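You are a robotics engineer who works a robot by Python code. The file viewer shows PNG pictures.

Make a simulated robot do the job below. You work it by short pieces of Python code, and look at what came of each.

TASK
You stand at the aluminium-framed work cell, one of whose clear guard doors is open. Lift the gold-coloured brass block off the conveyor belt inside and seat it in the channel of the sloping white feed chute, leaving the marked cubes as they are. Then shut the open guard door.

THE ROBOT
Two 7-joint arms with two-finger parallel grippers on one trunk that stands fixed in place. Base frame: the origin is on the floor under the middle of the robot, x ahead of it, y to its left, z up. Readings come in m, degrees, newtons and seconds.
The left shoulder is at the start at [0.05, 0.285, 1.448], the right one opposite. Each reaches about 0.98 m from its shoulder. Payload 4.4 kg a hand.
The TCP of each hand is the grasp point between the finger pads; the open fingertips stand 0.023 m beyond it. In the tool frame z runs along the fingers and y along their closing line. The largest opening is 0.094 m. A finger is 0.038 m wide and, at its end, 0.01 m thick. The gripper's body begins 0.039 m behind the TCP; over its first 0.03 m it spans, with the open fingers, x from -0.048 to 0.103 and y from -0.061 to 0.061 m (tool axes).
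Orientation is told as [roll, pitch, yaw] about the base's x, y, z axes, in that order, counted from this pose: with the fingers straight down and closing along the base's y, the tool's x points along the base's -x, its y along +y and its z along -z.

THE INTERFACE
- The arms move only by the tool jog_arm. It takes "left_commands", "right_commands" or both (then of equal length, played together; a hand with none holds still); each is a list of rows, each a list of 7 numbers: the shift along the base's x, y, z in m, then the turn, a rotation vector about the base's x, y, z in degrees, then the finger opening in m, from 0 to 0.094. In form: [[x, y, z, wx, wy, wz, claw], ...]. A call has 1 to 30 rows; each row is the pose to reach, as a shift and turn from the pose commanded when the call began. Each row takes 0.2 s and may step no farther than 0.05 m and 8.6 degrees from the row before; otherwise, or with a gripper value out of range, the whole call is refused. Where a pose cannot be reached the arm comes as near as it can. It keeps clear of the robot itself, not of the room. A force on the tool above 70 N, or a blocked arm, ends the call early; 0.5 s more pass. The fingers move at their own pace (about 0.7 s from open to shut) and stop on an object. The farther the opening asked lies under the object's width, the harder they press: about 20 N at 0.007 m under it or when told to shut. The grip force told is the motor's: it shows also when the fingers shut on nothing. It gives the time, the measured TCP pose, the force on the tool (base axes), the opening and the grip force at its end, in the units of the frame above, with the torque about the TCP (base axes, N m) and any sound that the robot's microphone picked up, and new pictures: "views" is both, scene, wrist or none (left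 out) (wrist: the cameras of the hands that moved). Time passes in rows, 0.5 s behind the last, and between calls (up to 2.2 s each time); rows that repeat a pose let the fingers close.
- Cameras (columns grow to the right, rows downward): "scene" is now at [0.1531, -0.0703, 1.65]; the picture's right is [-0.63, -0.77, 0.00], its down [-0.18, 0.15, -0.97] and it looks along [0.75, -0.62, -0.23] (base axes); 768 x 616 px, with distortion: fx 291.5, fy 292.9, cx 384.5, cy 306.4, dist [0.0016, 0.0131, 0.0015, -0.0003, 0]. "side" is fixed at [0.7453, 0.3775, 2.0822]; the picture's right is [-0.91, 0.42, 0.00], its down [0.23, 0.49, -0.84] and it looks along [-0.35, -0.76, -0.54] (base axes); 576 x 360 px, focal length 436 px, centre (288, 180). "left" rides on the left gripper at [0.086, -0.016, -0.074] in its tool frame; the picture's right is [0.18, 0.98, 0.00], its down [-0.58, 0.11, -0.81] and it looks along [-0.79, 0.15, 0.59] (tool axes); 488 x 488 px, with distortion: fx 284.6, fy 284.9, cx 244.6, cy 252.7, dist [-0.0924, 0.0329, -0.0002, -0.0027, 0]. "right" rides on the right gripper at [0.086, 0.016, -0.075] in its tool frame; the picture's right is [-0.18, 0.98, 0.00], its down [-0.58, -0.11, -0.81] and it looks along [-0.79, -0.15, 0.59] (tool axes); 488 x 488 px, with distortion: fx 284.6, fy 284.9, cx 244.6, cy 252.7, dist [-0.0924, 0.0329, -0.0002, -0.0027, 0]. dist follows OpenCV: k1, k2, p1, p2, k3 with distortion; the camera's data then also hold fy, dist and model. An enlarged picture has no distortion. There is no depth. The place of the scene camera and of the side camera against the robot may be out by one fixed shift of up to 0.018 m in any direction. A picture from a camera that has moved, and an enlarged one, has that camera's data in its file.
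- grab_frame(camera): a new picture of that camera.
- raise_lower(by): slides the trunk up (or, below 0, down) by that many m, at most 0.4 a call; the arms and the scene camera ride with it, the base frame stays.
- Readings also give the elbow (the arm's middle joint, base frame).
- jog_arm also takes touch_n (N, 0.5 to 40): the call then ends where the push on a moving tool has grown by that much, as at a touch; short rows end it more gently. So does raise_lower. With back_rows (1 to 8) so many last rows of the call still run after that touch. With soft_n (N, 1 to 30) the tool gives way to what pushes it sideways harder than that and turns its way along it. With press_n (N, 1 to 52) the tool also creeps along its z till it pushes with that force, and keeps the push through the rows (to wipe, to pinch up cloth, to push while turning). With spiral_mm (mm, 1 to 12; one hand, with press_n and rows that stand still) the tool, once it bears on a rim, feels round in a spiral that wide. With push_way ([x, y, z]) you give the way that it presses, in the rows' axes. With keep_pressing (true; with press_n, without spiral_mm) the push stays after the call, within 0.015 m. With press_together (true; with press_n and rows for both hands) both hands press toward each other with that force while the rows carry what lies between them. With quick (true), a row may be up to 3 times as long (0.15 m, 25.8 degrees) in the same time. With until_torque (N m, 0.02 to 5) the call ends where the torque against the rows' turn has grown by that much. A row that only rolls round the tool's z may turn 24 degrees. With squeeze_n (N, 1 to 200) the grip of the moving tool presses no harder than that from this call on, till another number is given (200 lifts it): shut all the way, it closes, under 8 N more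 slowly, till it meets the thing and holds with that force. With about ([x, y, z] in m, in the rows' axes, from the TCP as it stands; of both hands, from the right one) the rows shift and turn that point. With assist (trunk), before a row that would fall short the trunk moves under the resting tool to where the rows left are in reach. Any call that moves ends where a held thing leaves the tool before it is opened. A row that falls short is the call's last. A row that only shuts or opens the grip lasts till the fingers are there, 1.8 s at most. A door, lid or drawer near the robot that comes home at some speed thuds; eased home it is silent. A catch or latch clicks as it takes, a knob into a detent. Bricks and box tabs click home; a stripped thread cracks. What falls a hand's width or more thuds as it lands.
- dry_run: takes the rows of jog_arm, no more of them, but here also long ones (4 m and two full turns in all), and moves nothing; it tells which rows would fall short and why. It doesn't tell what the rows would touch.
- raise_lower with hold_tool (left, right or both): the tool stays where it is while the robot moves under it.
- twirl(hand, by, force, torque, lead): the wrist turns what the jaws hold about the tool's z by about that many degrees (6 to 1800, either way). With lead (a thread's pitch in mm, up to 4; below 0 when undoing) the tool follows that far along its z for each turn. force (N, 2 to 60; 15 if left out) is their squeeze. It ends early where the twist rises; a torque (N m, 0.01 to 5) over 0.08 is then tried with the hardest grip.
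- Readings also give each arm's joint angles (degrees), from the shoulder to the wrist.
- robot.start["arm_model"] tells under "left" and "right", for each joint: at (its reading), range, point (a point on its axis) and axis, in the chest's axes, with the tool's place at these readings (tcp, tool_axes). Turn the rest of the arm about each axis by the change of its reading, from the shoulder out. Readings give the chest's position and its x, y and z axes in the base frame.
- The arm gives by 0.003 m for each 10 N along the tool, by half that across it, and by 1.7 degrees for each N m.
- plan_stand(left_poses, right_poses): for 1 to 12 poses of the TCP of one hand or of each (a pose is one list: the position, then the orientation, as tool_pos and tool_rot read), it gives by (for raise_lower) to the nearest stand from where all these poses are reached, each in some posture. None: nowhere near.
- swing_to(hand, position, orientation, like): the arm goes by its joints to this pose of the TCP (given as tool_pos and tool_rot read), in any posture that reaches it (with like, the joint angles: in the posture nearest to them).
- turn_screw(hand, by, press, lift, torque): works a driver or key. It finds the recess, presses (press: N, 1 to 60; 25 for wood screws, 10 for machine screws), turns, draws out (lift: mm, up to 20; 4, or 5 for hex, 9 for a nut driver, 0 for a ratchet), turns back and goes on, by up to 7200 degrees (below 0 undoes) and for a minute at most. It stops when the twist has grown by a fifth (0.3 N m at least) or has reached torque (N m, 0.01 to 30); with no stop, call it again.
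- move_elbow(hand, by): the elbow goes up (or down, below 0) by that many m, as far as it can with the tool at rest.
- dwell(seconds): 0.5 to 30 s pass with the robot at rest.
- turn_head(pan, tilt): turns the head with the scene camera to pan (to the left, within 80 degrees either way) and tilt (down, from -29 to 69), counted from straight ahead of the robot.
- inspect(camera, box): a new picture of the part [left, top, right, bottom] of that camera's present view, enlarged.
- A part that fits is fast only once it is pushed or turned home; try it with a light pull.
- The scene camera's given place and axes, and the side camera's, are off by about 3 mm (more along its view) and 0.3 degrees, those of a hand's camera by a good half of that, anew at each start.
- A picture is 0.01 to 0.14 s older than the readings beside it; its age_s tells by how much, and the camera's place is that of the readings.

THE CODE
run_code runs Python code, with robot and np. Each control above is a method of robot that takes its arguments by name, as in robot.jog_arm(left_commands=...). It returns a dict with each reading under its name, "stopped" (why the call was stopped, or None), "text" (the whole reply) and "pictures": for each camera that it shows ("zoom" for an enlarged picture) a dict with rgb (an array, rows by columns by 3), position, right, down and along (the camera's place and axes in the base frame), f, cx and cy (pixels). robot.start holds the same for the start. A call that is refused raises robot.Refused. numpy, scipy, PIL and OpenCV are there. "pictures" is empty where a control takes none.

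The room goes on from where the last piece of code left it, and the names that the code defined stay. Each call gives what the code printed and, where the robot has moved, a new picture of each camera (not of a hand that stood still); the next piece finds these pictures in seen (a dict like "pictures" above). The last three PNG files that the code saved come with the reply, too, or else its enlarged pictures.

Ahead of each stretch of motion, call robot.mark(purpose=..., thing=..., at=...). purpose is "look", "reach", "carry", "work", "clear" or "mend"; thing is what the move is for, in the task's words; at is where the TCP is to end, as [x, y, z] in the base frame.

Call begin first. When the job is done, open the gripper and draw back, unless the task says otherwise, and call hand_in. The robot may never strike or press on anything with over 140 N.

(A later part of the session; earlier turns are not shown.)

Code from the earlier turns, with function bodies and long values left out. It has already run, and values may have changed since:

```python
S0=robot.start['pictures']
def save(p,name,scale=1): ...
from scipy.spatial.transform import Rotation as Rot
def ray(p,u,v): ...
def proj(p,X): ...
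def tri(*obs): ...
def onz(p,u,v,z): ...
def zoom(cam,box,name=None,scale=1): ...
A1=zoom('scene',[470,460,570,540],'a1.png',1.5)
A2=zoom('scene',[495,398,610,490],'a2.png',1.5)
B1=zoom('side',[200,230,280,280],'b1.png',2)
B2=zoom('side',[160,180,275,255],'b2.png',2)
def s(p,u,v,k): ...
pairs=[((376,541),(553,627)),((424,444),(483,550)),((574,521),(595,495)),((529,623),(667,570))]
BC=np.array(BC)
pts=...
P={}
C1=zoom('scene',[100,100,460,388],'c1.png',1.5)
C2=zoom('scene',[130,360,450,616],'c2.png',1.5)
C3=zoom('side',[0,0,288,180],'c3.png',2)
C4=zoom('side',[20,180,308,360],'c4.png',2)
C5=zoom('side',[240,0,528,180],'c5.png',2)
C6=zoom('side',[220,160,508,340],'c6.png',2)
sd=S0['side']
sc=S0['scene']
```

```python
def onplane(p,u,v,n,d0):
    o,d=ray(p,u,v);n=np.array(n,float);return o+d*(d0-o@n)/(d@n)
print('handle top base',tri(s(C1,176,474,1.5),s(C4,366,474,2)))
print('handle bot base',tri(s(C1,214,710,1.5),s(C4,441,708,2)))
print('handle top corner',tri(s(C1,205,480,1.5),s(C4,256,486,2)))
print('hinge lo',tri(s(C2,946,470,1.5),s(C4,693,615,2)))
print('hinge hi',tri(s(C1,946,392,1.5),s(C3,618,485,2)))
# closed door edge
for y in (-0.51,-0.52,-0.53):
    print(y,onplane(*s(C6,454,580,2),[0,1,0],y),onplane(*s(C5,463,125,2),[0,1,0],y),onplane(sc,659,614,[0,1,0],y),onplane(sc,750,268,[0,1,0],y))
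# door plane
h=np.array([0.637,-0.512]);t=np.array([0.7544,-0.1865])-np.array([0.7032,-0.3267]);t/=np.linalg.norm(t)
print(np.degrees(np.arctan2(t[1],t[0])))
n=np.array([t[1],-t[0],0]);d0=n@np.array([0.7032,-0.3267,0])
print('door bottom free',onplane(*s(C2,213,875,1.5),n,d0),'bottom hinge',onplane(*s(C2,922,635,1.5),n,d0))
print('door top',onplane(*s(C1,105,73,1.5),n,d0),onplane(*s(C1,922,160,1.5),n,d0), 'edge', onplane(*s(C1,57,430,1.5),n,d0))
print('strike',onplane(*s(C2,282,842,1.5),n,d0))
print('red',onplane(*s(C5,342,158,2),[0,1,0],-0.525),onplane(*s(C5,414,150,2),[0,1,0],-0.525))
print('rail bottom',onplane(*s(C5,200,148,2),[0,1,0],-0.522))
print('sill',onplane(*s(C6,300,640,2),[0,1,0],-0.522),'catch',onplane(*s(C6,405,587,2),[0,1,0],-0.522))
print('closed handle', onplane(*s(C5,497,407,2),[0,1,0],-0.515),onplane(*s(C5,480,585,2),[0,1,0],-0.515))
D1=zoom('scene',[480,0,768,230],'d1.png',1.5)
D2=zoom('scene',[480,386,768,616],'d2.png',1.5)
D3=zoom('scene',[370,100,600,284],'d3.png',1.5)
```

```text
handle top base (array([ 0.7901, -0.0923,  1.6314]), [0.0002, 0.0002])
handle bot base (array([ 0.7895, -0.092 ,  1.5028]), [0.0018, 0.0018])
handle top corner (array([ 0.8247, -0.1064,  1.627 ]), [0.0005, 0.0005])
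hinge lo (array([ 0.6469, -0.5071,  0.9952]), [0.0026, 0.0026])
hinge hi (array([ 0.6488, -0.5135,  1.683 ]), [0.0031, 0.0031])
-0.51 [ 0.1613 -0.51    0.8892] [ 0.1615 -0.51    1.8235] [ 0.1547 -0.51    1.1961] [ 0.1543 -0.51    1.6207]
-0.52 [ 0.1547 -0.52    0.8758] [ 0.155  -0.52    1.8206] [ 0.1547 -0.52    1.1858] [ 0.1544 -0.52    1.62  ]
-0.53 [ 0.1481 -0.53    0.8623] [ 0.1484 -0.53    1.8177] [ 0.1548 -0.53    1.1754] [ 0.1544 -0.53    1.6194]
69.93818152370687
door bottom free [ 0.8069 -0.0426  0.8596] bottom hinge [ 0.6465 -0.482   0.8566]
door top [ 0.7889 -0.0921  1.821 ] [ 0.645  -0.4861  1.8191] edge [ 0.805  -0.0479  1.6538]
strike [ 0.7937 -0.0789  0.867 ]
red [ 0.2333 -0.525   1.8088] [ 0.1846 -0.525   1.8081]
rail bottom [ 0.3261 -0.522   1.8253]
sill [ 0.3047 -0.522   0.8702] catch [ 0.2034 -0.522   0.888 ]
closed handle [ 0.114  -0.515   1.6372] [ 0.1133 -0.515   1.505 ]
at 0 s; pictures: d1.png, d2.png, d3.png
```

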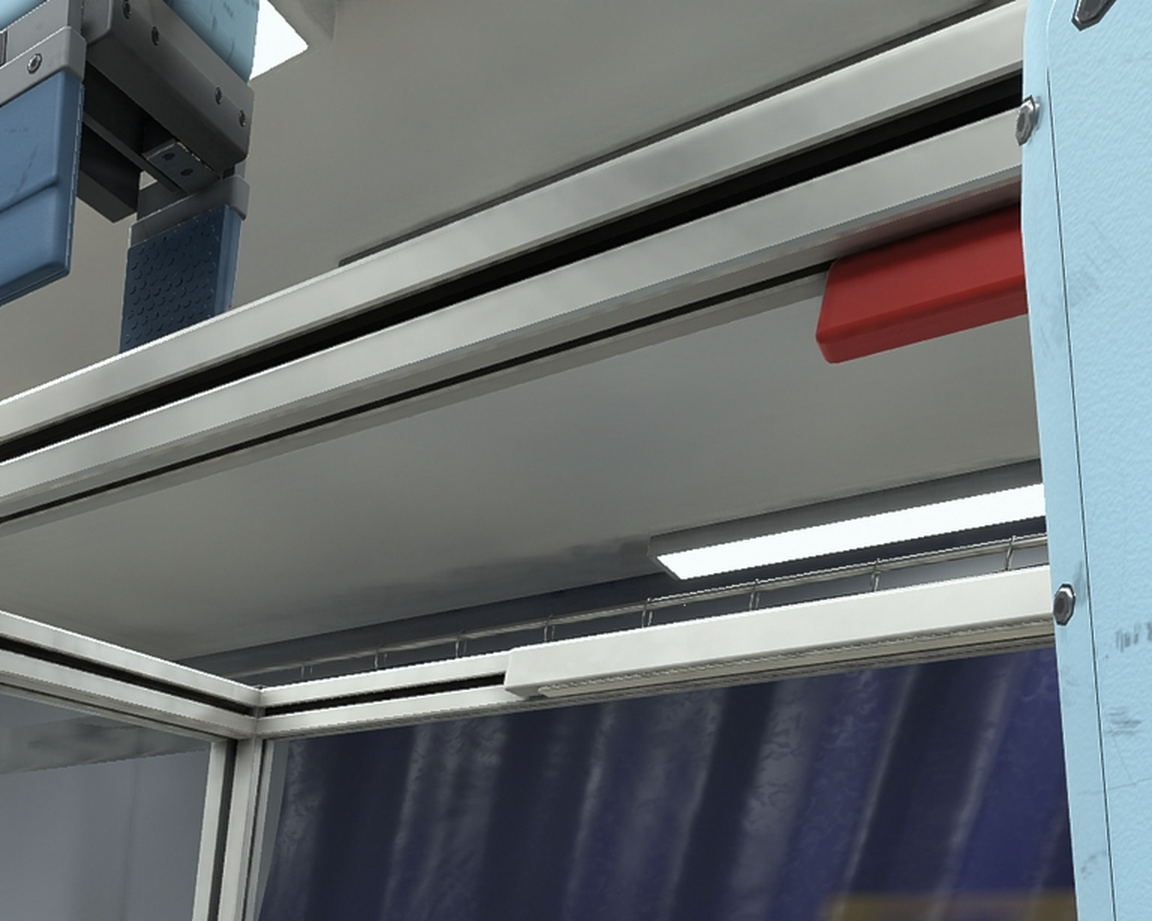

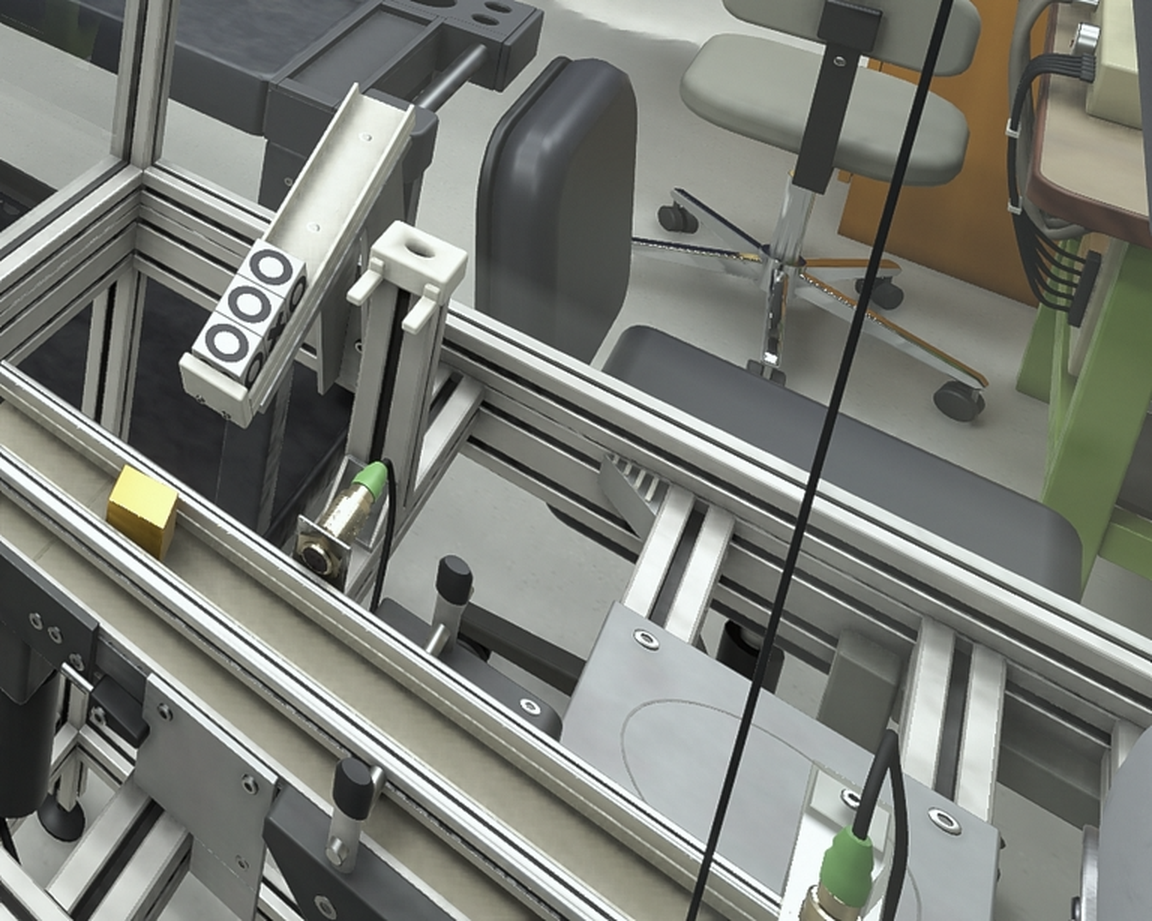

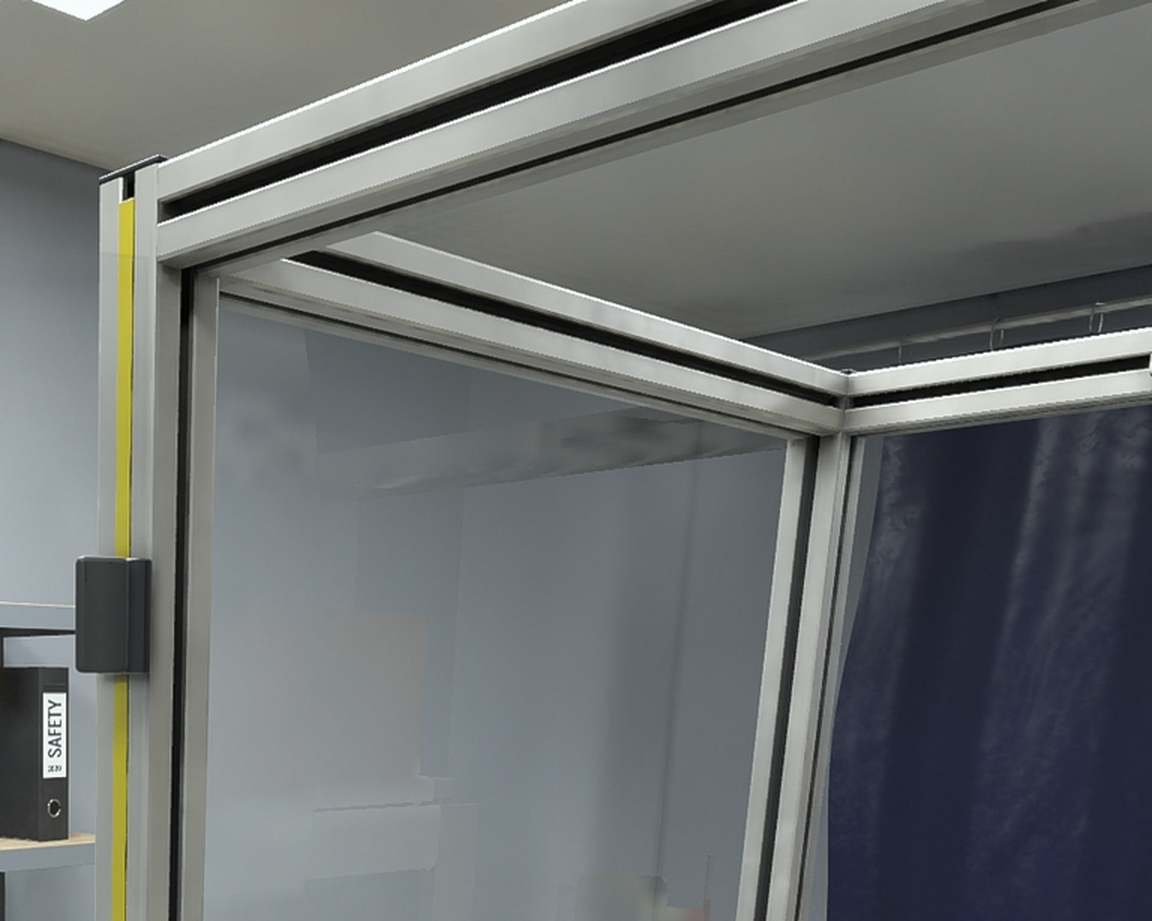

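```python
AM=robot.start['arm_model']
def fk(hand,q,chest=np.array([0,0,1.4477])):
    m=AM[hand];R=np.eye(3);t=np.zeros(3);pts=[];axs=[]
    for i in range(7):
        p=np.array(m['point'][i]);a=np.array(m['axis'][i]);a=a/np.linalg.norm(a)
        pts.append(R@p+t+chest);axs.append(R@a)
        Ri=Rot.from_rotvec(a*np.radians(q[i]-m['at'][i])).as_matrix()
        t=t+R@(p-Ri@p);R=R@Ri
    tcp=R@np.array(m['tcp'])+t+chest
    return tcp,R@np.array(m['tool_axes']).T,np.array(pts),np.array(axs)
R0=np.diag([-1.,1,-1])
def Rrpy(rpy): return Rot.from_euler('xyz',rpy,degrees=True).as_matrix()@R0
def rpyR(R): return Rot.from_matrix(R@R0.T).as_euler('xyz',degrees=True)
for h in ('left','right'):
    o=fk(h,np.zeros(7));print(h,o[0],'\n',o[1],'\n',o[2],'\n',o[3])
save(S0['right'],'r0.png',2)
E1=zoom('scene',[440,0,565,100],'e1.png',1.5)
E2=zoom('side',[210,0,290,50],'e2.png',2)
r=robot.dry_run(right_commands=[[0,0.02,0.015,0,0,0,0.094],[0,0.15,0.015,0,0,0,0.094],[0,0.15,-0.3,0,0,-40,0.094],[0.01,0,-0.6,0,0,-78,0.094],[0.01,-0.2,-0.8,0,0,-78,0.094]])
print(r)
```

```text
left [0.0503 0.2849 0.4658] 
 [[-1.     -0.0001  0.0001]
 [-0.0001  1.      0.0001]
 [-0.0001  0.0001 -1.    ]] 
 [[0.05   0.2094 1.4477]
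 [0.05   0.285  1.4477]
 [0.0501 0.285  1.3217]
 [0.0701 0.285  1.0278]
 [0.0501 0.285  0.8998]
 [0.0502 0.2849 0.6278]
 [0.0502 0.2849 0.5728]] 
 [[ 0.     -1.      0.    ]
 [ 1.      0.      0.    ]
 [-0.0001 -0.      1.    ]
 [ 0.0001 -1.      0.    ]
 [-0.0001  0.0001  1.    ]
 [ 0.0001 -1.      0.    ]
 [-0.0001 -0.0001  1.    ]]
right [ 0.0502 -0.285   0.4657] 
 [[-1.     -0.0001  0.0001]
 [-0.0001  1.     -0.0002]
 [-0.0001 -0.0002 -1.    ]] 
 [[ 0.05   -0.2094  1.4477]
 [ 0.05   -0.285   1.4477]
 [ 0.0499 -0.285   1.3217]
 [ 0.0699 -0.2849  1.0277]
 [ 0.0499 -0.2849  0.8997]
 [ 0.05   -0.285   0.6277]
 [ 0.0501 -0.285   0.5727]] 
 [[ 0.     -1.      0.    ]
 [-1.      0.      0.0001]
 [-0.     -0.0001 -1.    ]
 [ 0.0001 -1.      0.0001]
 [-0.     -0.0001 -1.    ]
 [ 0.0001 -1.      0.0002]
 [ 0.0001 -0.0002 -1.    ]]
{'stopped': None, 'text': 'right hand would fall short: row 1, 2, 3, 4, 5 (row 1: joint 1, 6 at its end (1 is at the shoulder); short by 0.02 m and 0.0 degrees; another posture of the arm reaches the last pose; with assist the robot looks for a place from which the rows are in reach)', 'right hand would fall short': 'row 1, 2, 3, 4, 5 (row 1: joint 1, 6 at its end (1 is at the shoulder); short by 0.02 m and 0.0 degrees; another posture of the arm reaches the last pose; with assist the robot looks for a place from which the rows are in reach)', 'pictures': {}}
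at 0 s; pictures: scene, side, r0.png, e1.png, e2.png
```

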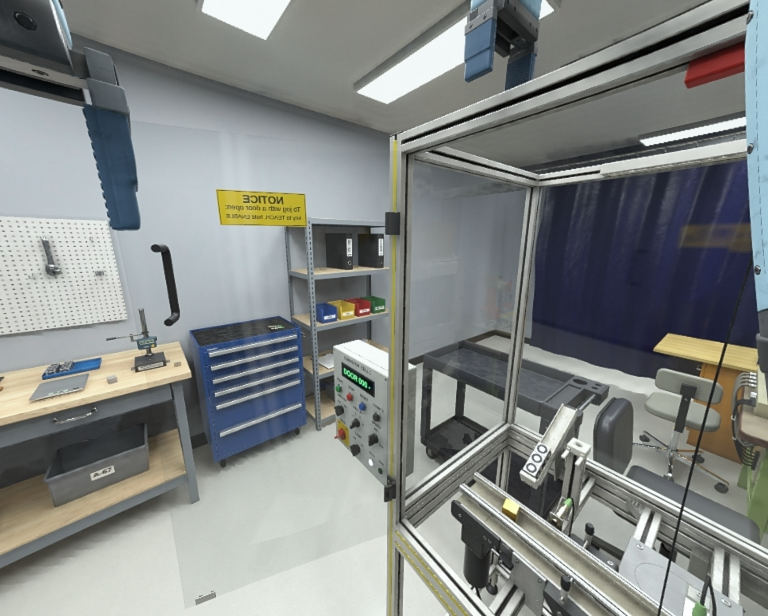

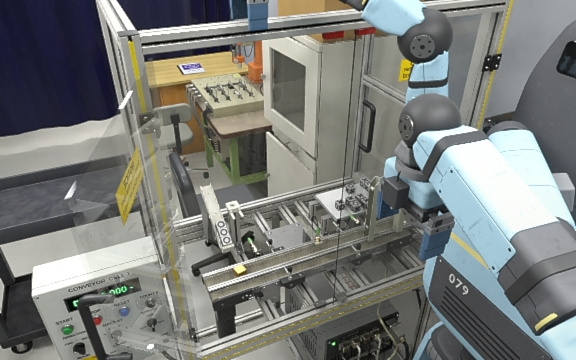

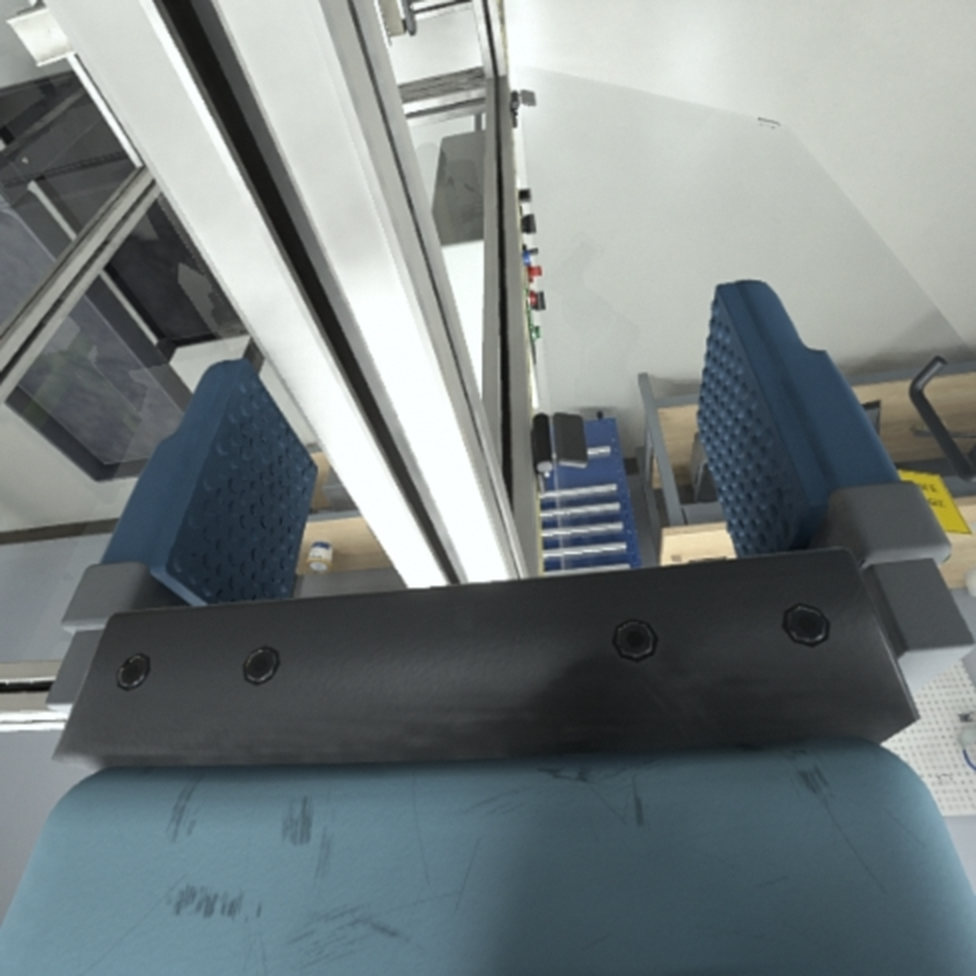

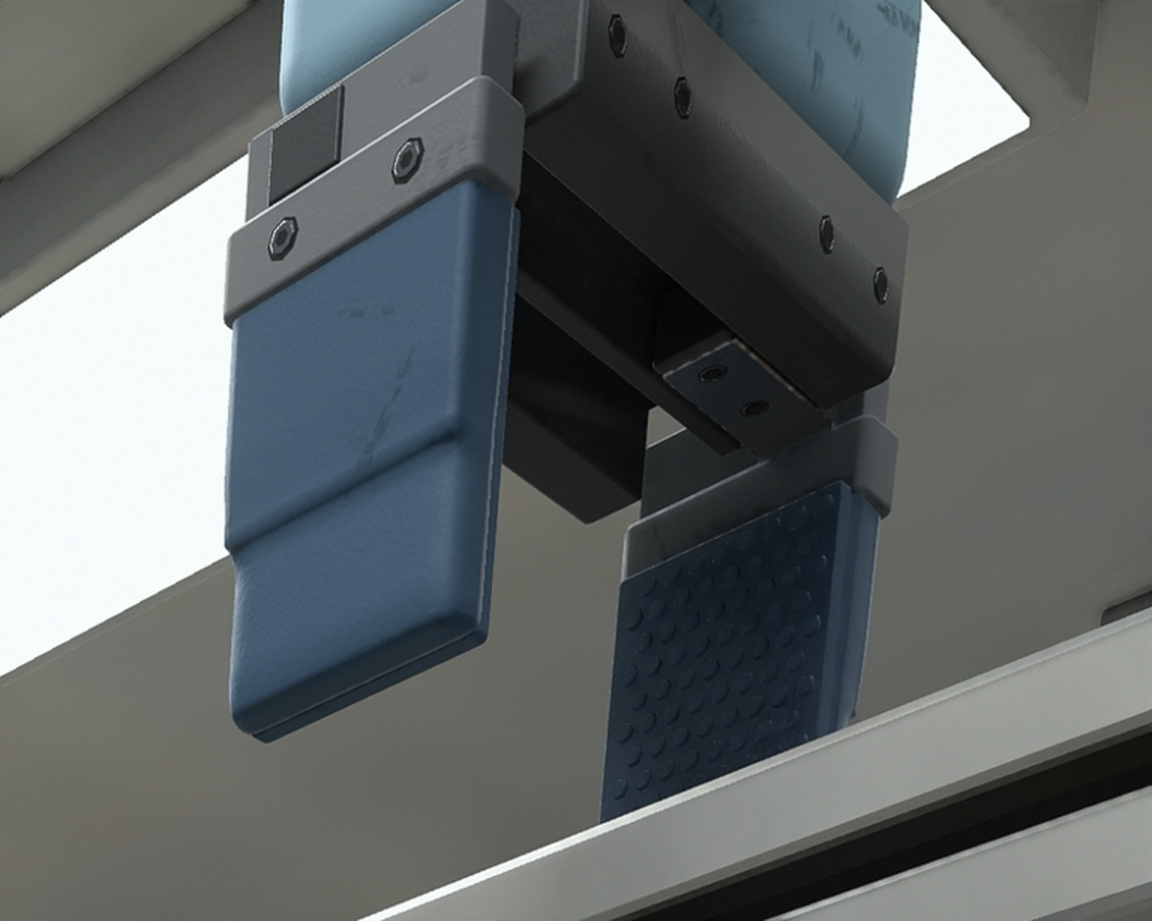

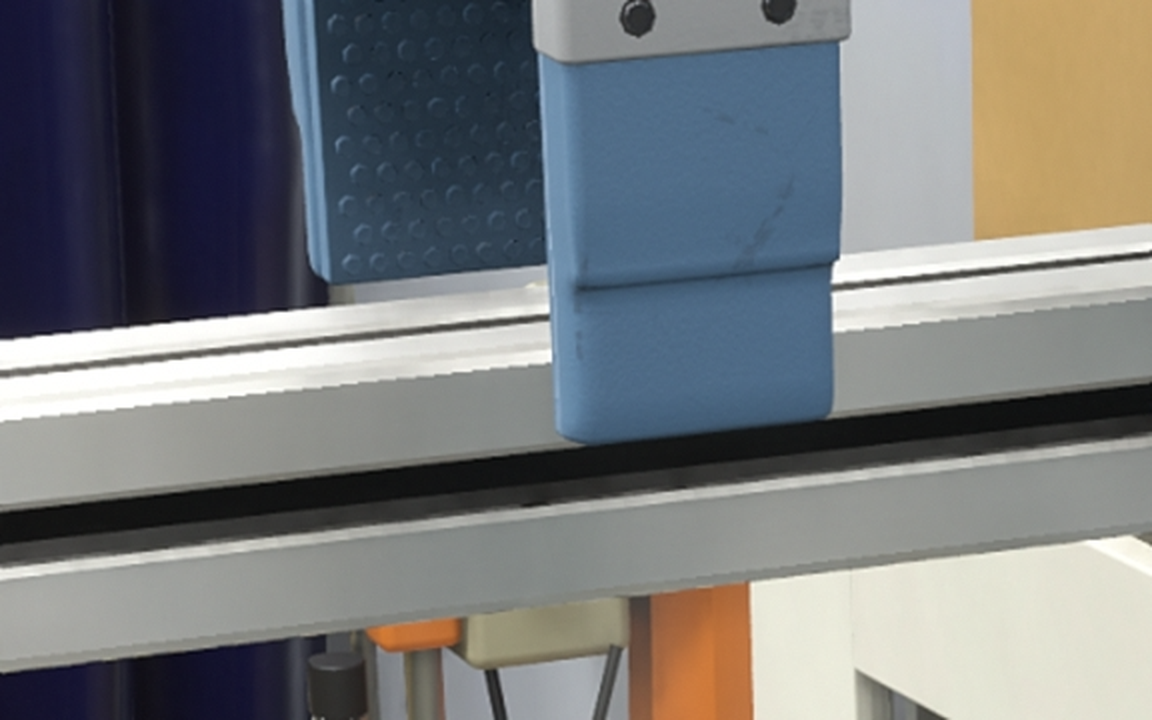

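```python
rt=S0['right'];lf=S0['left']
a=tri(s(E1,282,238,1.5),s(E2,637,17,2));b=tri(s(E1,407,161,1.5),s(E2,779,6,2));print('screws',a,b,(a[0]+b[0])/2)
print('tip +x outer',tri(s(E1,243,730,1.5),s(E2,585,443,2)),'tip -x outer',tri(s(E1,465,625,1.5),s(E2,826,417,2)))
T=np.array(robot.start['right_tool_pos'])
for nm,c in (('+x inner',[0.019,0.047,-0.023]),('-x inner',[-0.019,0.047,-0.023]),('+x outer',[0.019,0.057,-0.023]),('-x outer',[-0.019,0.057,-0.023]),('far +x inner',[0.019,-0.047,-0.023]),('far -x inner',[-0.019,-0.047,-0.023])):
    X=T+c;print(nm,X,(proj(E1,X)[0]+.5)*1.5,(proj(E2,X)[0]+.5)*2,(proj(rt,X)[0]+.5)*2)
# rail edges as lines along x: intersect in the y-z plane
def yz(*obs):
    A=[];b=[]
    for p,u,v in obs:
        o,d=ray(p,u,v);n=np.array([d[2],-d[1]]);n/=np.linalg.norm(n);A.append(n);b.append(n@o[1:])
    return np.linalg.lstsq(np.array(A),np.array(b),rcond=None)[0]
print('front top edge scene/side',yz(s(E1,850,722,1.5),s(E2,500,368,2)))
for z in (1.85,1.86,1.87):
    print(z,onz(*s(rt,338,100,2),z),onz(*s(rt,480,500,2),z),onz(*s(rt,160,185,2),z),onz(*s(rt,380,540,2),z))
F1=zoom('right',[220,20,420,260],'f1.png',2)
F2=zoom('left',[0,20,230,250],'f2.png',2)
F3=zoom('right',[400,150,488,280],'f3.png',2)
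```

```text
screws (array([ 0.4363, -0.4492,  1.919 ]), [0.0022, 0.0022]) (array([ 0.4162, -0.4492,  1.9189]), [0.0023, 0.0023]) [ 0.4262 -0.4492  1.9189]
tip +x outer (array([ 0.4436, -0.4567,  1.863 ]), [0.0026, 0.0026]) tip -x outer (array([ 0.4074, -0.4575,  1.8631]), [0.0021, 0.0021])
+x inner [ 0.4333 -0.4661  1.8617] [348.2432 712.9583] [621.5277 446.5495] [693.5053 418.5193]
-x inner [ 0.3953 -0.4661  1.8617] [585.6914 603.1565] [873.5666 418.1068] [711.3579 280.9088]
+x outer [ 0.4333 -0.4561  1.8617] [309.134  690.6069] [647.4724 463.1754] [734.8805 413.7005]
-x outer [ 0.3953 -0.4561  1.8617] [547.5137 577.2598] [901.3068 434.2324] [763.7672 273.9633]
far +x inner [ 0.4333 -0.5601  1.8617] [665.0578 894.0224] [398.1501 303.4042] [330.2957 463.1741]
far -x inner [ 0.3953 -0.5601  1.8617] [891.7024 810.7305] [634.4242 279.091 ] [260.6805 350.834 ]
front top edge scene/side [-0.5231  1.8598]
1.85 [ 0.3567 -0.5286  1.85  ] [ 0.4721 -0.5271  1.85  ] [ 0.3631 -0.5673  1.85  ] [ 0.4891 -0.567   1.85  ]
1.86 [ 0.3541 -0.5257  1.86  ] [ 0.459  -0.5244  1.86  ] [ 0.3599 -0.561   1.86  ] [ 0.4745 -0.5607  1.86  ]
1.87 [ 0.3515 -0.5229  1.87  ] [ 0.4459 -0.5217  1.87  ] [ 0.3568 -0.5546  1.87  ] [ 0.4598 -0.5543  1.87  ]
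at 0 s; pictures: f1.png, f2.png, f3.png
```

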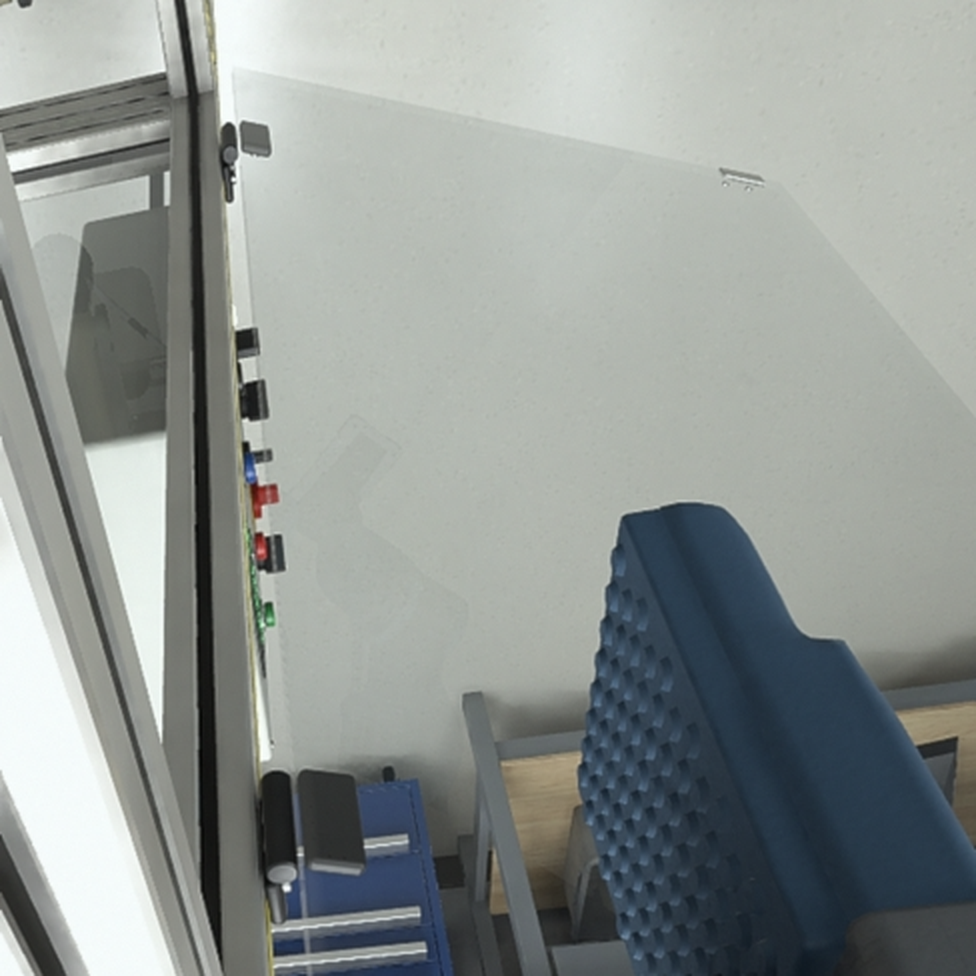

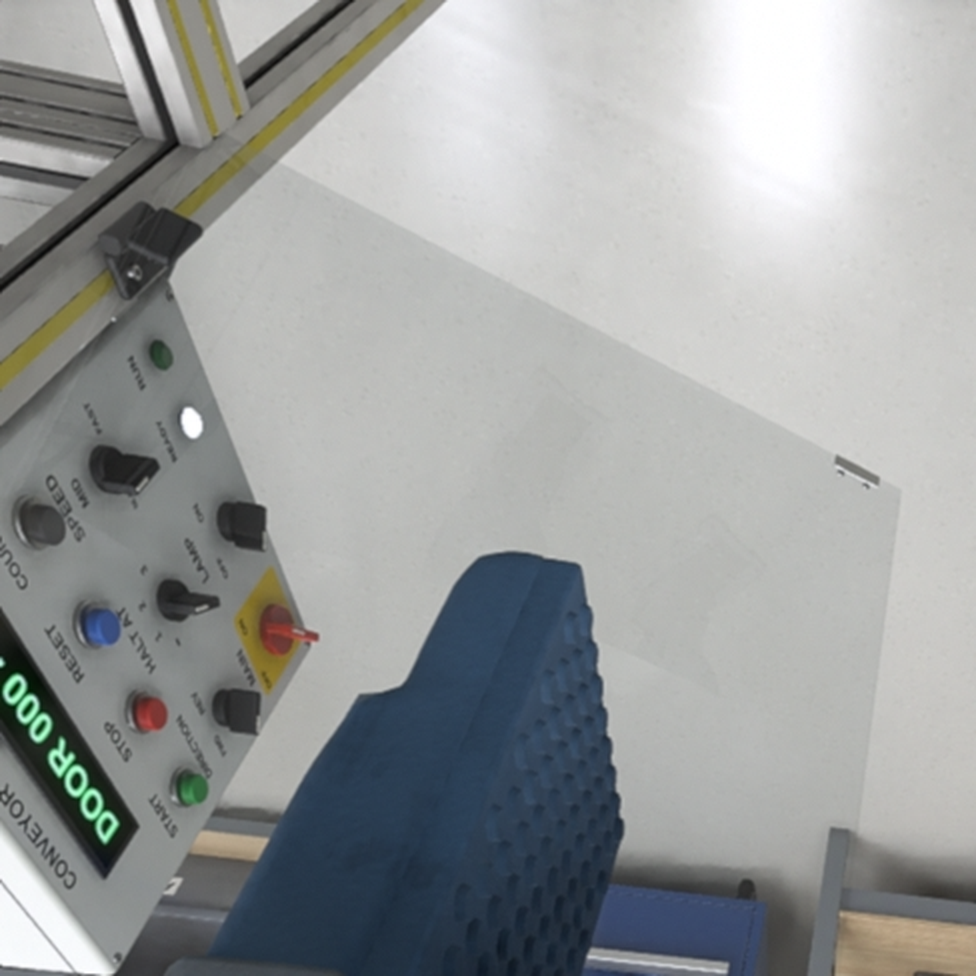

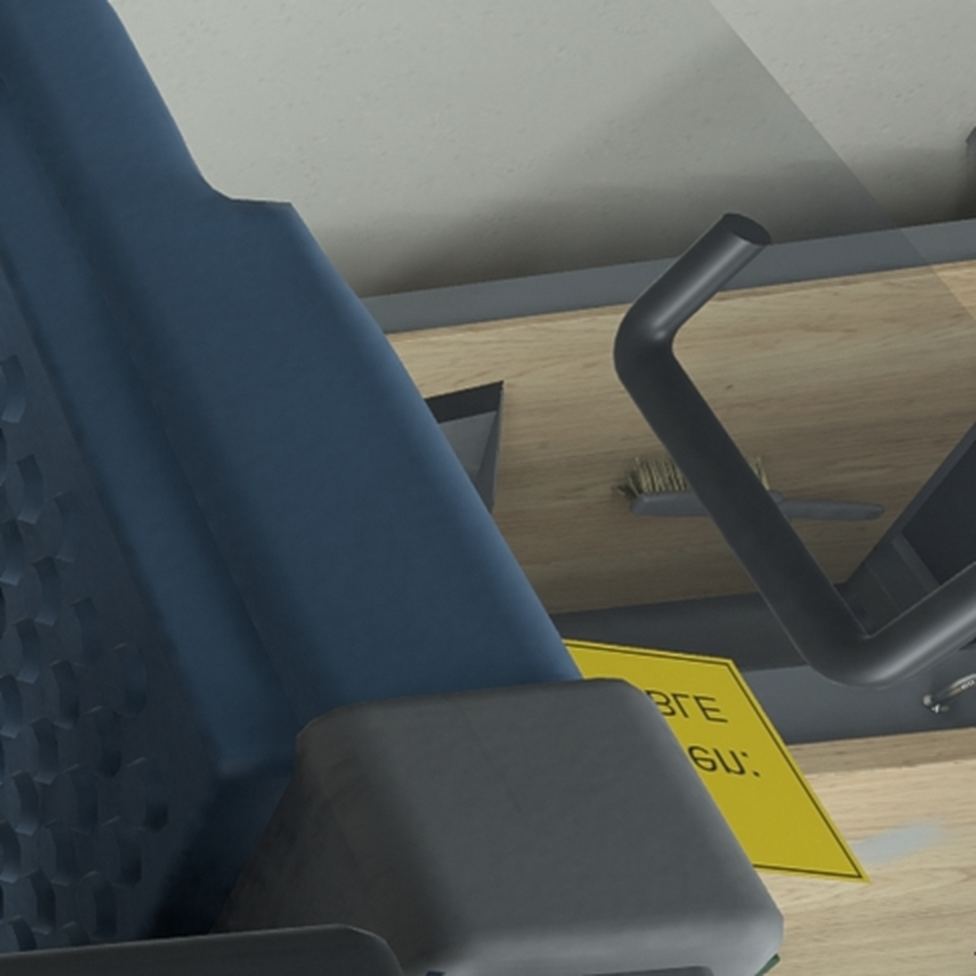

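```python
from scipy.optimize import least_squares
OBS={}  # name -> list of (camname,pic,u,v)
def add(n,cam,p,u,v,k):
    _,uu,vv=s(p,u,v,k);OBS.setdefault(n,[]).append((cam,{a:b for a,b in p.items() if a!='rgb'},uu,vv))
for i,(a,b) in enumerate(pairs):
    add(f'B{i}','scene',A1,*a,1.5);add(f'B{i}','side',B1,*b,2)
for k in ('O1','O2','O3','screw_lo','screw_hi','wall+x top','wall-x top','c3 +x top','c3 -x top','c1 +x bot','c1 -x bot','prong+x','post near+x','post far+x'):
    a,b=pts[k];add(k,'scene',A2,*a,1.5);add(k,'side',B2,*b,2)
add('fs1','scene',E1,282,238,1.5);add('fs1','side',E2,637,17,2)
add('fs2','scene',E1,407,161,1.5);add('fs2','side',E2,779,6,2)
for n,a,b in (('gs1',(617,35),(806,624)),('gs2',(683,97),(634,639)),('gs3',(826,234),(261,665)),('gs4',(881,285),(133,671))):
    add(n,'scene',E1,*a,1.5);add(n,'right',rt,*b,2)
add('hb','scene',C1,214,710,1.5);add('hb','side',C4,443,708,2);add('hb','right',F3,746,229,2)
add('ht','scene',C1,176,474,1.5);add('ht','side',C4,368,474,2)
add('nTL','scene',C1,365,285,1.5);add('nTL','side',C4,381,61,2);add('nTL','right',F3,870,882,2)
add('nBL','scene',C1,379,399,1.5);add('nBL','side',C4,416,186,2);add('nBL','right',F3,733,659,2)
add('nTR','scene',C1,651,299,1.5);add('nTR','side',C3,550,583,2)
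add('dcorner','scene',C2,213,875,1.5);add('dcorner','right',F1,779,182,2);add('dcorner','left',F2,901,489,2)
add('sb1','scene',C2,265,834,1.5);add('sb1','right',F1,749,188,2);add('sb1','left',F2,866,485,2)
add('sb2','scene',C2,306,821,1.5);add('sb2','right',F1,726,184,2);add('sb2','left',F2,841,472,2)
add('ready','scene',C2,865,379,1.5);add('ready','side',C4,521,666,2);add('ready','left',F2,191,423,2)
add('run','scene',C2,898,410,1.5);add('run','side',C4,584,643,2);add('run','left',F2,161,355,2)
add('green','scene',C2,744,115,1.5);add('green','side',C4,190,603,2);add('green','left',F2,196,790,2);add('green','right',F1,274,614,2)
add('red','scene',C2,785,146,1.5);add('red','left',F2,154,715,2);add('red','right',F1,276,493,2)
add('blue','scene',C2,830,181,1.5);add('blue','side',C4,419,531,2);add('blue','left',F2,104,628,2)
def corr(p,c):
    # c: shift(3) base or camera frame, rotvec(3) camera frame
    M=np.array([p['right'],p['down'],p['along']],float).T
    U,_,Vt=np.linalg.svd(M);M=U@Vt
    M2=M@Rot.from_rotvec(c[3:6]).as_matrix()
    q=dict(p);q['position']=np.array(p['position'])+M@c[:3]+(c[6:9] if len(c)>6 else 0)
    q['right'],q['down'],q['along']=M2.T
    return q
CAMS=['scene','side','right','left']
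def unpack(x):
    C={c:x[6*i:6*i+6] for i,c in enumerate(CAMS)}
    for c in ('scene','side'): C[c]=np.r_[C[c],x[24:27]]
    return C
def BA(extra=None):
    names=list(OBS);X0=[tri(*[(p,u,v) for c,p,u,v in OBS[n]])[0] for n in names]
    def res(x):
        C=unpack(x);X=dict(zip(names,x[27:].reshape(-1,3)));r=[]
        for n in names:
            for c,p,u,v in OBS[n]:
                sig=np.hypot(0.8,p['f']*0.0005)
                r+=list((proj(corr(p,C[c]),X[n])[0]-[u,v])/sig)
        for c in CAMS:
            k=1 if c in('scene','side') else .6
            r+=list(C[c][:3]/(np.array([.003,.003,.005])*k))+list(C[c][3:6]/np.radians(.3*k))
        r+=list(x[24:27]/.01)
        r.append(((X['fs1'][0]+X['fs2'][0])/2-0.4143)/.001)
        r.append(((X['gs1'][1]+X['gs4'][1])/2+0.5131)/.001)
        r.append(((X['gs2'][1]+X['gs3'][1])/2+0.5131)/.001)
        r+=list((proj(corr(E2,C['side']),[0.4333,-0.5601,1.8617])[0]-np.array(s(E2,329,285,2)[1:]))/6)
        r+=list((proj(corr(E1,C['scene']),[0.3953,-0.4661,1.8617])[0]-np.array(s(E1,487,641,1.5)[1:]))/5)
        r+=list((proj(corr(rt,C['right']),[0.3953,-0.4661,1.8617])[0]-np.array(s(rt,717,286,2)[1:]))/3)
        r+=list((X['ht'][:2]-X['hb'][:2])/.001);r.append((X['nTL'][2]-X['nTR'][2])/.001)
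        if extra: r+=extra(X,C)
        return np.array(r)
    o=least_squares(res,np.r_[np.zeros(27),np.ravel(X0)],loss='soft_l1',x_scale=0.003)
    return unpack(o.x),dict(zip(names,o.x[27:].reshape(-1,3))),o
CC,XX,o=BA()
print(o.cost,len(o.fun),np.abs(o.fun).max())
for c in CC: print(c,CC[c][:3],np.degrees(CC[c][3:6]),CC[c][6:])
for n in XX: print(n,XX[n])
print('rail',yz(s(corr(E1,CC['scene']),850,722,1.5),s(corr(E2,CC['side']),500,368,2),s(corr(rt,CC['right']),338,100,2)))
print('hinge hi top',tri(s(corr(F1,CC['right']),282,872,2),s(corr(D3,CC['scene']),140,560,1.5)))
print('hinge lo top',tri(s(corr(F1,CC['right']),229,155,2),s(corr(C2,CC['scene']),946,450,1.5),s(corr(F2,CC['left']),113,245,2)))
```

```text
38.14779933649243 211 22.079791783036672
scene [ 0.0006  0.0008 -0.0015] [ 0.1456  0.0339 -0.2472] [-0.0127 -0.0032 -0.0013]
side [-0.0003 -0.0005 -0.0004] [-0.1462  0.0022 -0.2375] [-0.0127 -0.0032 -0.0013]
right [ 0.0006 -0.0022  0.0026] [-0.1889  0.0748 -0.0167] []
left [-0.0004 -0.0011 -0.0025] [ 0.0991 -0.2531  0.266 ] []
B0 [ 0.4251 -0.7062  0.974 ]
B1 [ 0.4319 -0.7396  0.973 ]
B2 [ 0.4    -0.7471  0.9726]
B3 [ 0.3932 -0.713   0.9743]
O1 [ 0.4199 -0.8458  1.0164]
O2 [ 0.4199 -0.8767  1.0309]
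O3 [ 0.4202 -0.9084  1.0456]
screw_lo [ 0.4199 -0.98    1.0452]
screw_hi [ 0.42   -1.0668  1.086 ]
wall+x top [ 0.4407 -1.095   1.1123]
wall-x top [ 0.3998 -1.0953  1.1127]
c3 +x top [ 0.4361 -0.9221  1.0531]
c3 -x top [ 0.4039 -0.9231  1.0523]
c1 +x bot [ 0.437  -0.8328  1.0073]
c1 -x bot [ 0.4034 -0.832   1.0081]
prong+x [ 0.3667 -0.9082  1.0554]
post near+x [ 0.3716 -0.9491  1.0714]
post far+x [ 0.3713 -0.997   1.0707]
fs1 [ 0.4244 -0.4514  1.9178]
fs2 [ 0.4042 -0.4514  1.9177]
gs1 [ 0.3876 -0.4738  1.933 ]
gs2 [ 0.3875 -0.4917  1.933 ]
gs3 [ 0.3877 -0.535   1.9331]
gs4 [ 0.3876 -0.5528  1.9331]
hb [ 0.7767 -0.0944  1.4994]
ht [ 0.7771 -0.0944  1.6288]
nTL [ 0.7429 -0.1884  1.7287]
nBL [ 0.7417 -0.1888  1.67  ]
nTR [ 0.6911 -0.3289  1.7285]
dcorner [ 0.7882 -0.0492  0.8617]
sb1 [ 0.7839 -0.0777  0.8725]
sb2 [ 0.7766 -0.0988  0.8719]
ready [ 0.7589 -0.5294  0.9772]
run [ 0.7129 -0.5292  0.9787]
green [ 0.9389 -0.5237  1.1494]
red [ 0.8485 -0.5109  1.1629]
blue [ 0.7986 -0.5244  1.1487]
rail [-0.5238  1.8585]
hinge hi top (array([ 0.6331, -0.5144,  1.7027]), [0.0003, 0.0003])
hinge lo top (array([ 0.6361, -0.5149,  1.0045]), [0.0006, 0.0012, 0.0011])
at 0 s; pictures: none, as the robot has not moved
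```

```python
OBS['red']=[o for o in OBS['red'] if o[0]!='right']
CC,XX,o=BA();print(o.cost,np.abs(o.fun).max());print(np.mean([XX[f'B{i}'] for i in range(4)],0),XX['O3'])
a1=corr(A1,CC['scene']);b1=corr(B1,CC['side'])
print('far rail slot',yz(s(a1,800,683,1.5),s(b1,300,578,2)),'near rail slot',yz(s(a1,300,568,1.5),s(b1,900,585,2)))
print('far rail inner mid line',yz(s(a1,300,386,1.5),s(b1,300,626,2)))
# block bottom corner under B3
o_,d_=ray(*s(a1,526,720,1.5));t_=np.linalg.lstsq(d_[:2,None],(XX['B3']-o_)[:2],rcond=None)[0];print('block bottom',o_+d_*t_)
G1=zoom('scene',[450,465,550,545],'g1.png',1.5)
G2=zoom('side',[195,255,259,295],'g2.png',2)
def sdbox(P,lo,hi):
    lo=np.array(lo);hi=np.array(hi);q=np.abs(P-(lo+hi)/2)-(hi-lo)/2
    return np.linalg.norm(np.maximum(q,0),axis=1)+np.minimum(q.max(1),0)
H=np.array([0.634,-0.515,0])
def doorframe(a):
    a=np.radians(a);return np.array([np.cos(a),np.sin(a),0]),np.array([np.sin(a),-np.cos(a),0])
def spheres(hand,q,gap=0.094,chest=np.array([0,0,1.4477])):
    tcp,R,p,ax=fk(hand,q,chest);S=[];lab=[]
    for t in np.linspace(0,1,12): S.append([*(p[1]+(p[3]-p[1])*t),0.07-0.012*t]);lab.append('upper')
    for t in np.linspace(0,1,12): S.append([*(p[3]+(p[5]-p[3])*t),0.056-0.008*t]);lab.append('fore')
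    def tl(x,y,z,r,l): S.append([*(tcp+R@[x,y,z]),r]);lab.append(l)
    tl(0,0,-0.12,0.05,'wrist')
    for y in (-0.03,0,0.03): tl(0,y,-0.075,0.037,'body')
    sg=1 if hand=='right' else -1
    tl(0.085,0.016*sg,-0.085,0.03,'cam');tl(0.055,0.01*sg,-0.1,0.025,'cam');tl(-0.04,0,-0.08,0.025,'body')
    for y in (-1,1):
        for x in (-0.013,0,0.013):
            for z in (0.017,0.005,-0.007,-0.02,-0.033,-0.046): tl(x,y*(gap/2+0.006),z,0.006 if z>0 else 0.009,'finger')
    return np.array(S),lab
def clear(hand,q,door=70,gap=0.094,chest=np.array([0,0,1.4477]),skip=()):
    S,lab=spheres(hand,q,gap,chest);Pp=S[:,:3];r=S[:,3]
    t,n=doorframe(door);L=np.stack([(Pp-H)@t,(Pp-H)@n,Pp[:,2]],1)
    D={'closed':sdbox(Pp,[-0.4,-0.525,0.86],[0.143,-0.515,1.82]),'chandle':sdbox(Pp,[0.09,-0.52,1.49],[0.11,-0.468,1.64]),
       'rail':sdbox(Pp,[-0.4,-0.564,1.8185],[0.674,-0.524,1.8585]),'red':sdbox(Pp,[0.08,-0.55,1.8],[0.225,-0.524,1.82]),
       'side':sdbox(Pp,[0.634,-1.2,0],[0.674,-0.524,1.86]),'panel':sdbox(Pp,[0.674,-0.7,0.93],[0.99,-0.49,1.3]),
       'base':sdbox(Pp,[-0.4,-1.2,0],[0.674,-0.524,0.885]),'conv':sdbox(Pp,[-0.4,-0.8,0.8],[0.56,-0.65,0.965]),
       'post':sdbox(Pp,[0.326,-0.998,0.8],[0.372,-0.905,1.072]),
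       'door':sdbox(L,[0,-0.008,0.86],[0.492,0.0,1.82])}
    out={}
    for k,d in D.items():
        if k in skip: continue
        d=d-r;i=d.argmin();out[k]=(round(float(d[i]),3),lab[i])
    return out
def ik(hand,pos,R,q0,elbow=None,chest=np.array([0,0,1.4477]),w=0.02,margin=0):
    rg=np.array(AM[hand]['range'])+[margin,-margin]
    def f(q):
        t,Rq,p,_=fk(hand,q,chest)
        r=list((t-pos)*100)+list(Rot.from_matrix(Rq@R.T).as_rotvec()*30)
        r+=list((p[3]-elbow)*1) if elbow is not None else list(np.radians(q-q0)*w)
        return r
    o=least_squares(f,np.clip(q0,rg[:,0]+1e-3,rg[:,1]-1e-3),bounds=(rg[:,0],rg[:,1]))
    return o.x,np.linalg.norm(o.fun[:3])/100,np.degrees(np.linalg.norm(o.fun[3:6])/30)
qR0=np.array(AM['right']['at']);qL0=np.array(AM['left']['at'])
def worst(c,n=3): return sorted(c.items(),key=lambda kv:kv[1][0])[:n]
for nm,pos,rpy in (('pre',[0.4125,-0.7265,1.10],[0,0,-78.5]),('grasp',[0.4125,-0.7265,0.98],[0,0,-78.5]),('place',[0.42,-0.94,1.066],[0,24.5,-90])):
    print(nm,Rrpy(rpy)[:,2])
    for el in ([0.45,-0.35,1.15],[0.45,-0.35,1.3],[0.45,-0.4,1.45],[0.4,-0.5,1.55]):
        q,e1,e2=ik('right',np.array(pos),Rrpy(rpy),np.array([80,10,100,70,0,60,90.]),np.array(el))
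        print(q.round(0),round(e1,4),fk('right',q)[2][3],worst(clear('right',q,gap=0.05)))
```

```text
12.671602027732899 1.738855729833629
[ 0.4131 -0.7265  0.9741] [ 0.4208 -0.9083  1.0462]
far rail slot [-0.5531  1.1669] near rail slot [-0.7248  0.9328]
far rail inner mid line [-0.6747  1.0322]
block bottom [ 0.392  -0.7138  0.9496]
pre [ 0.  0. -1.]
[ 53.   4.  80.  92. 128. 101. 170.] 0.0 [ 0.3845 -0.3323  1.1972] [('conv', (0.112, 'finger')), ('chandle', (0.122, 'upper')), ('closed', (0.149, 'upper'))]
[ 70.   3.  97.  92. 110.  85. 161.] 0.0 [ 0.4431 -0.3295  1.3052] [('conv', (0.112, 'finger')), ('chandle', (0.118, 'upper')), ('door', (0.145, 'fore'))]
[ 93.  11. 119.  92.  87.  60. 158.] 0.0 [ 0.4589 -0.3823  1.4614] [('chandle', (0.102, 'upper')), ('conv', (0.112, 'finger')), ('door', (0.13, 'fore'))]
[113.  26. 138.  92.  57.  37. 168.] 0.0 [ 0.3997 -0.4795  1.577 ] [('chandle', (0.065, 'upper')), ('closed', (0.092, 'upper')), ('conv', (0.112, 'finger'))]
grasp [ 0.  0. -1.]
[ 54.   4.  94.  81. 126.  84. 170.] 0.0 [ 0.3857 -0.3309  1.1987] [('conv', (-0.008, 'finger')), ('base', (0.072, 'finger')), ('chandle', (0.122, 'upper'))]
[ 70.   8. 114.  81. 108.  68. 162.] 0.0 [ 0.4366 -0.3592  1.2998] [('conv', (-0.008, 'finger')), ('base', (0.072, 'finger')), ('chandle', (0.116, 'upper'))]
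[ 87.  19. 134.  81.  85.  47. 159.] 0.0 [ 0.4414 -0.4353  1.4155] [('conv', (-0.008, 'finger')), ('base', (0.072, 'finger')), ('chandle', (0.091, 'upper'))]
[ 97.  29. 147.  81.  65.  33. 165.] 0.0 [ 0.4097 -0.5013  1.4732] [('conv', (-0.008, 'finger')), ('chandle', (0.065, 'upper')), ('base', (0.072, 'finger'))]
place [-0.      0.4147 -0.91  ]
[ 75.  42. 117.  45.  90.  90. 172.] 0.0584 [ 0.3399 -0.5776  1.3629] [('post', (-0.013, 'finger')), ('closed', (0.032, 'upper')), ('chandle', (0.05, 'upper'))]
[ 75.  42. 117.  45.  90.  90. 172.] 0.0584 [ 0.3399 -0.5776  1.3629] [('post', (-0.013, 'finger')), ('closed', (0.032, 'upper')), ('chandle', (0.05, 'upper'))]
[ 75.  42. 117.  45.  90.  90. 172.] 0.0584 [ 0.3399 -0.5776  1.363 ] [('post', (-0.013, 'finger')), ('closed', (0.032, 'upper')), ('chandle', (0.05, 'upper'))]
[ 75.  42. 117.  45.  90.  90. 172.] 0.0584 [ 0.3399 -0.5776  1.363 ] [('post', (-0.013, 'finger')), ('closed', (0.032, 'upper')), ('chandle', (0.05, 'upper'))]
at 0 s; pictures: g1.png, g2.png
```

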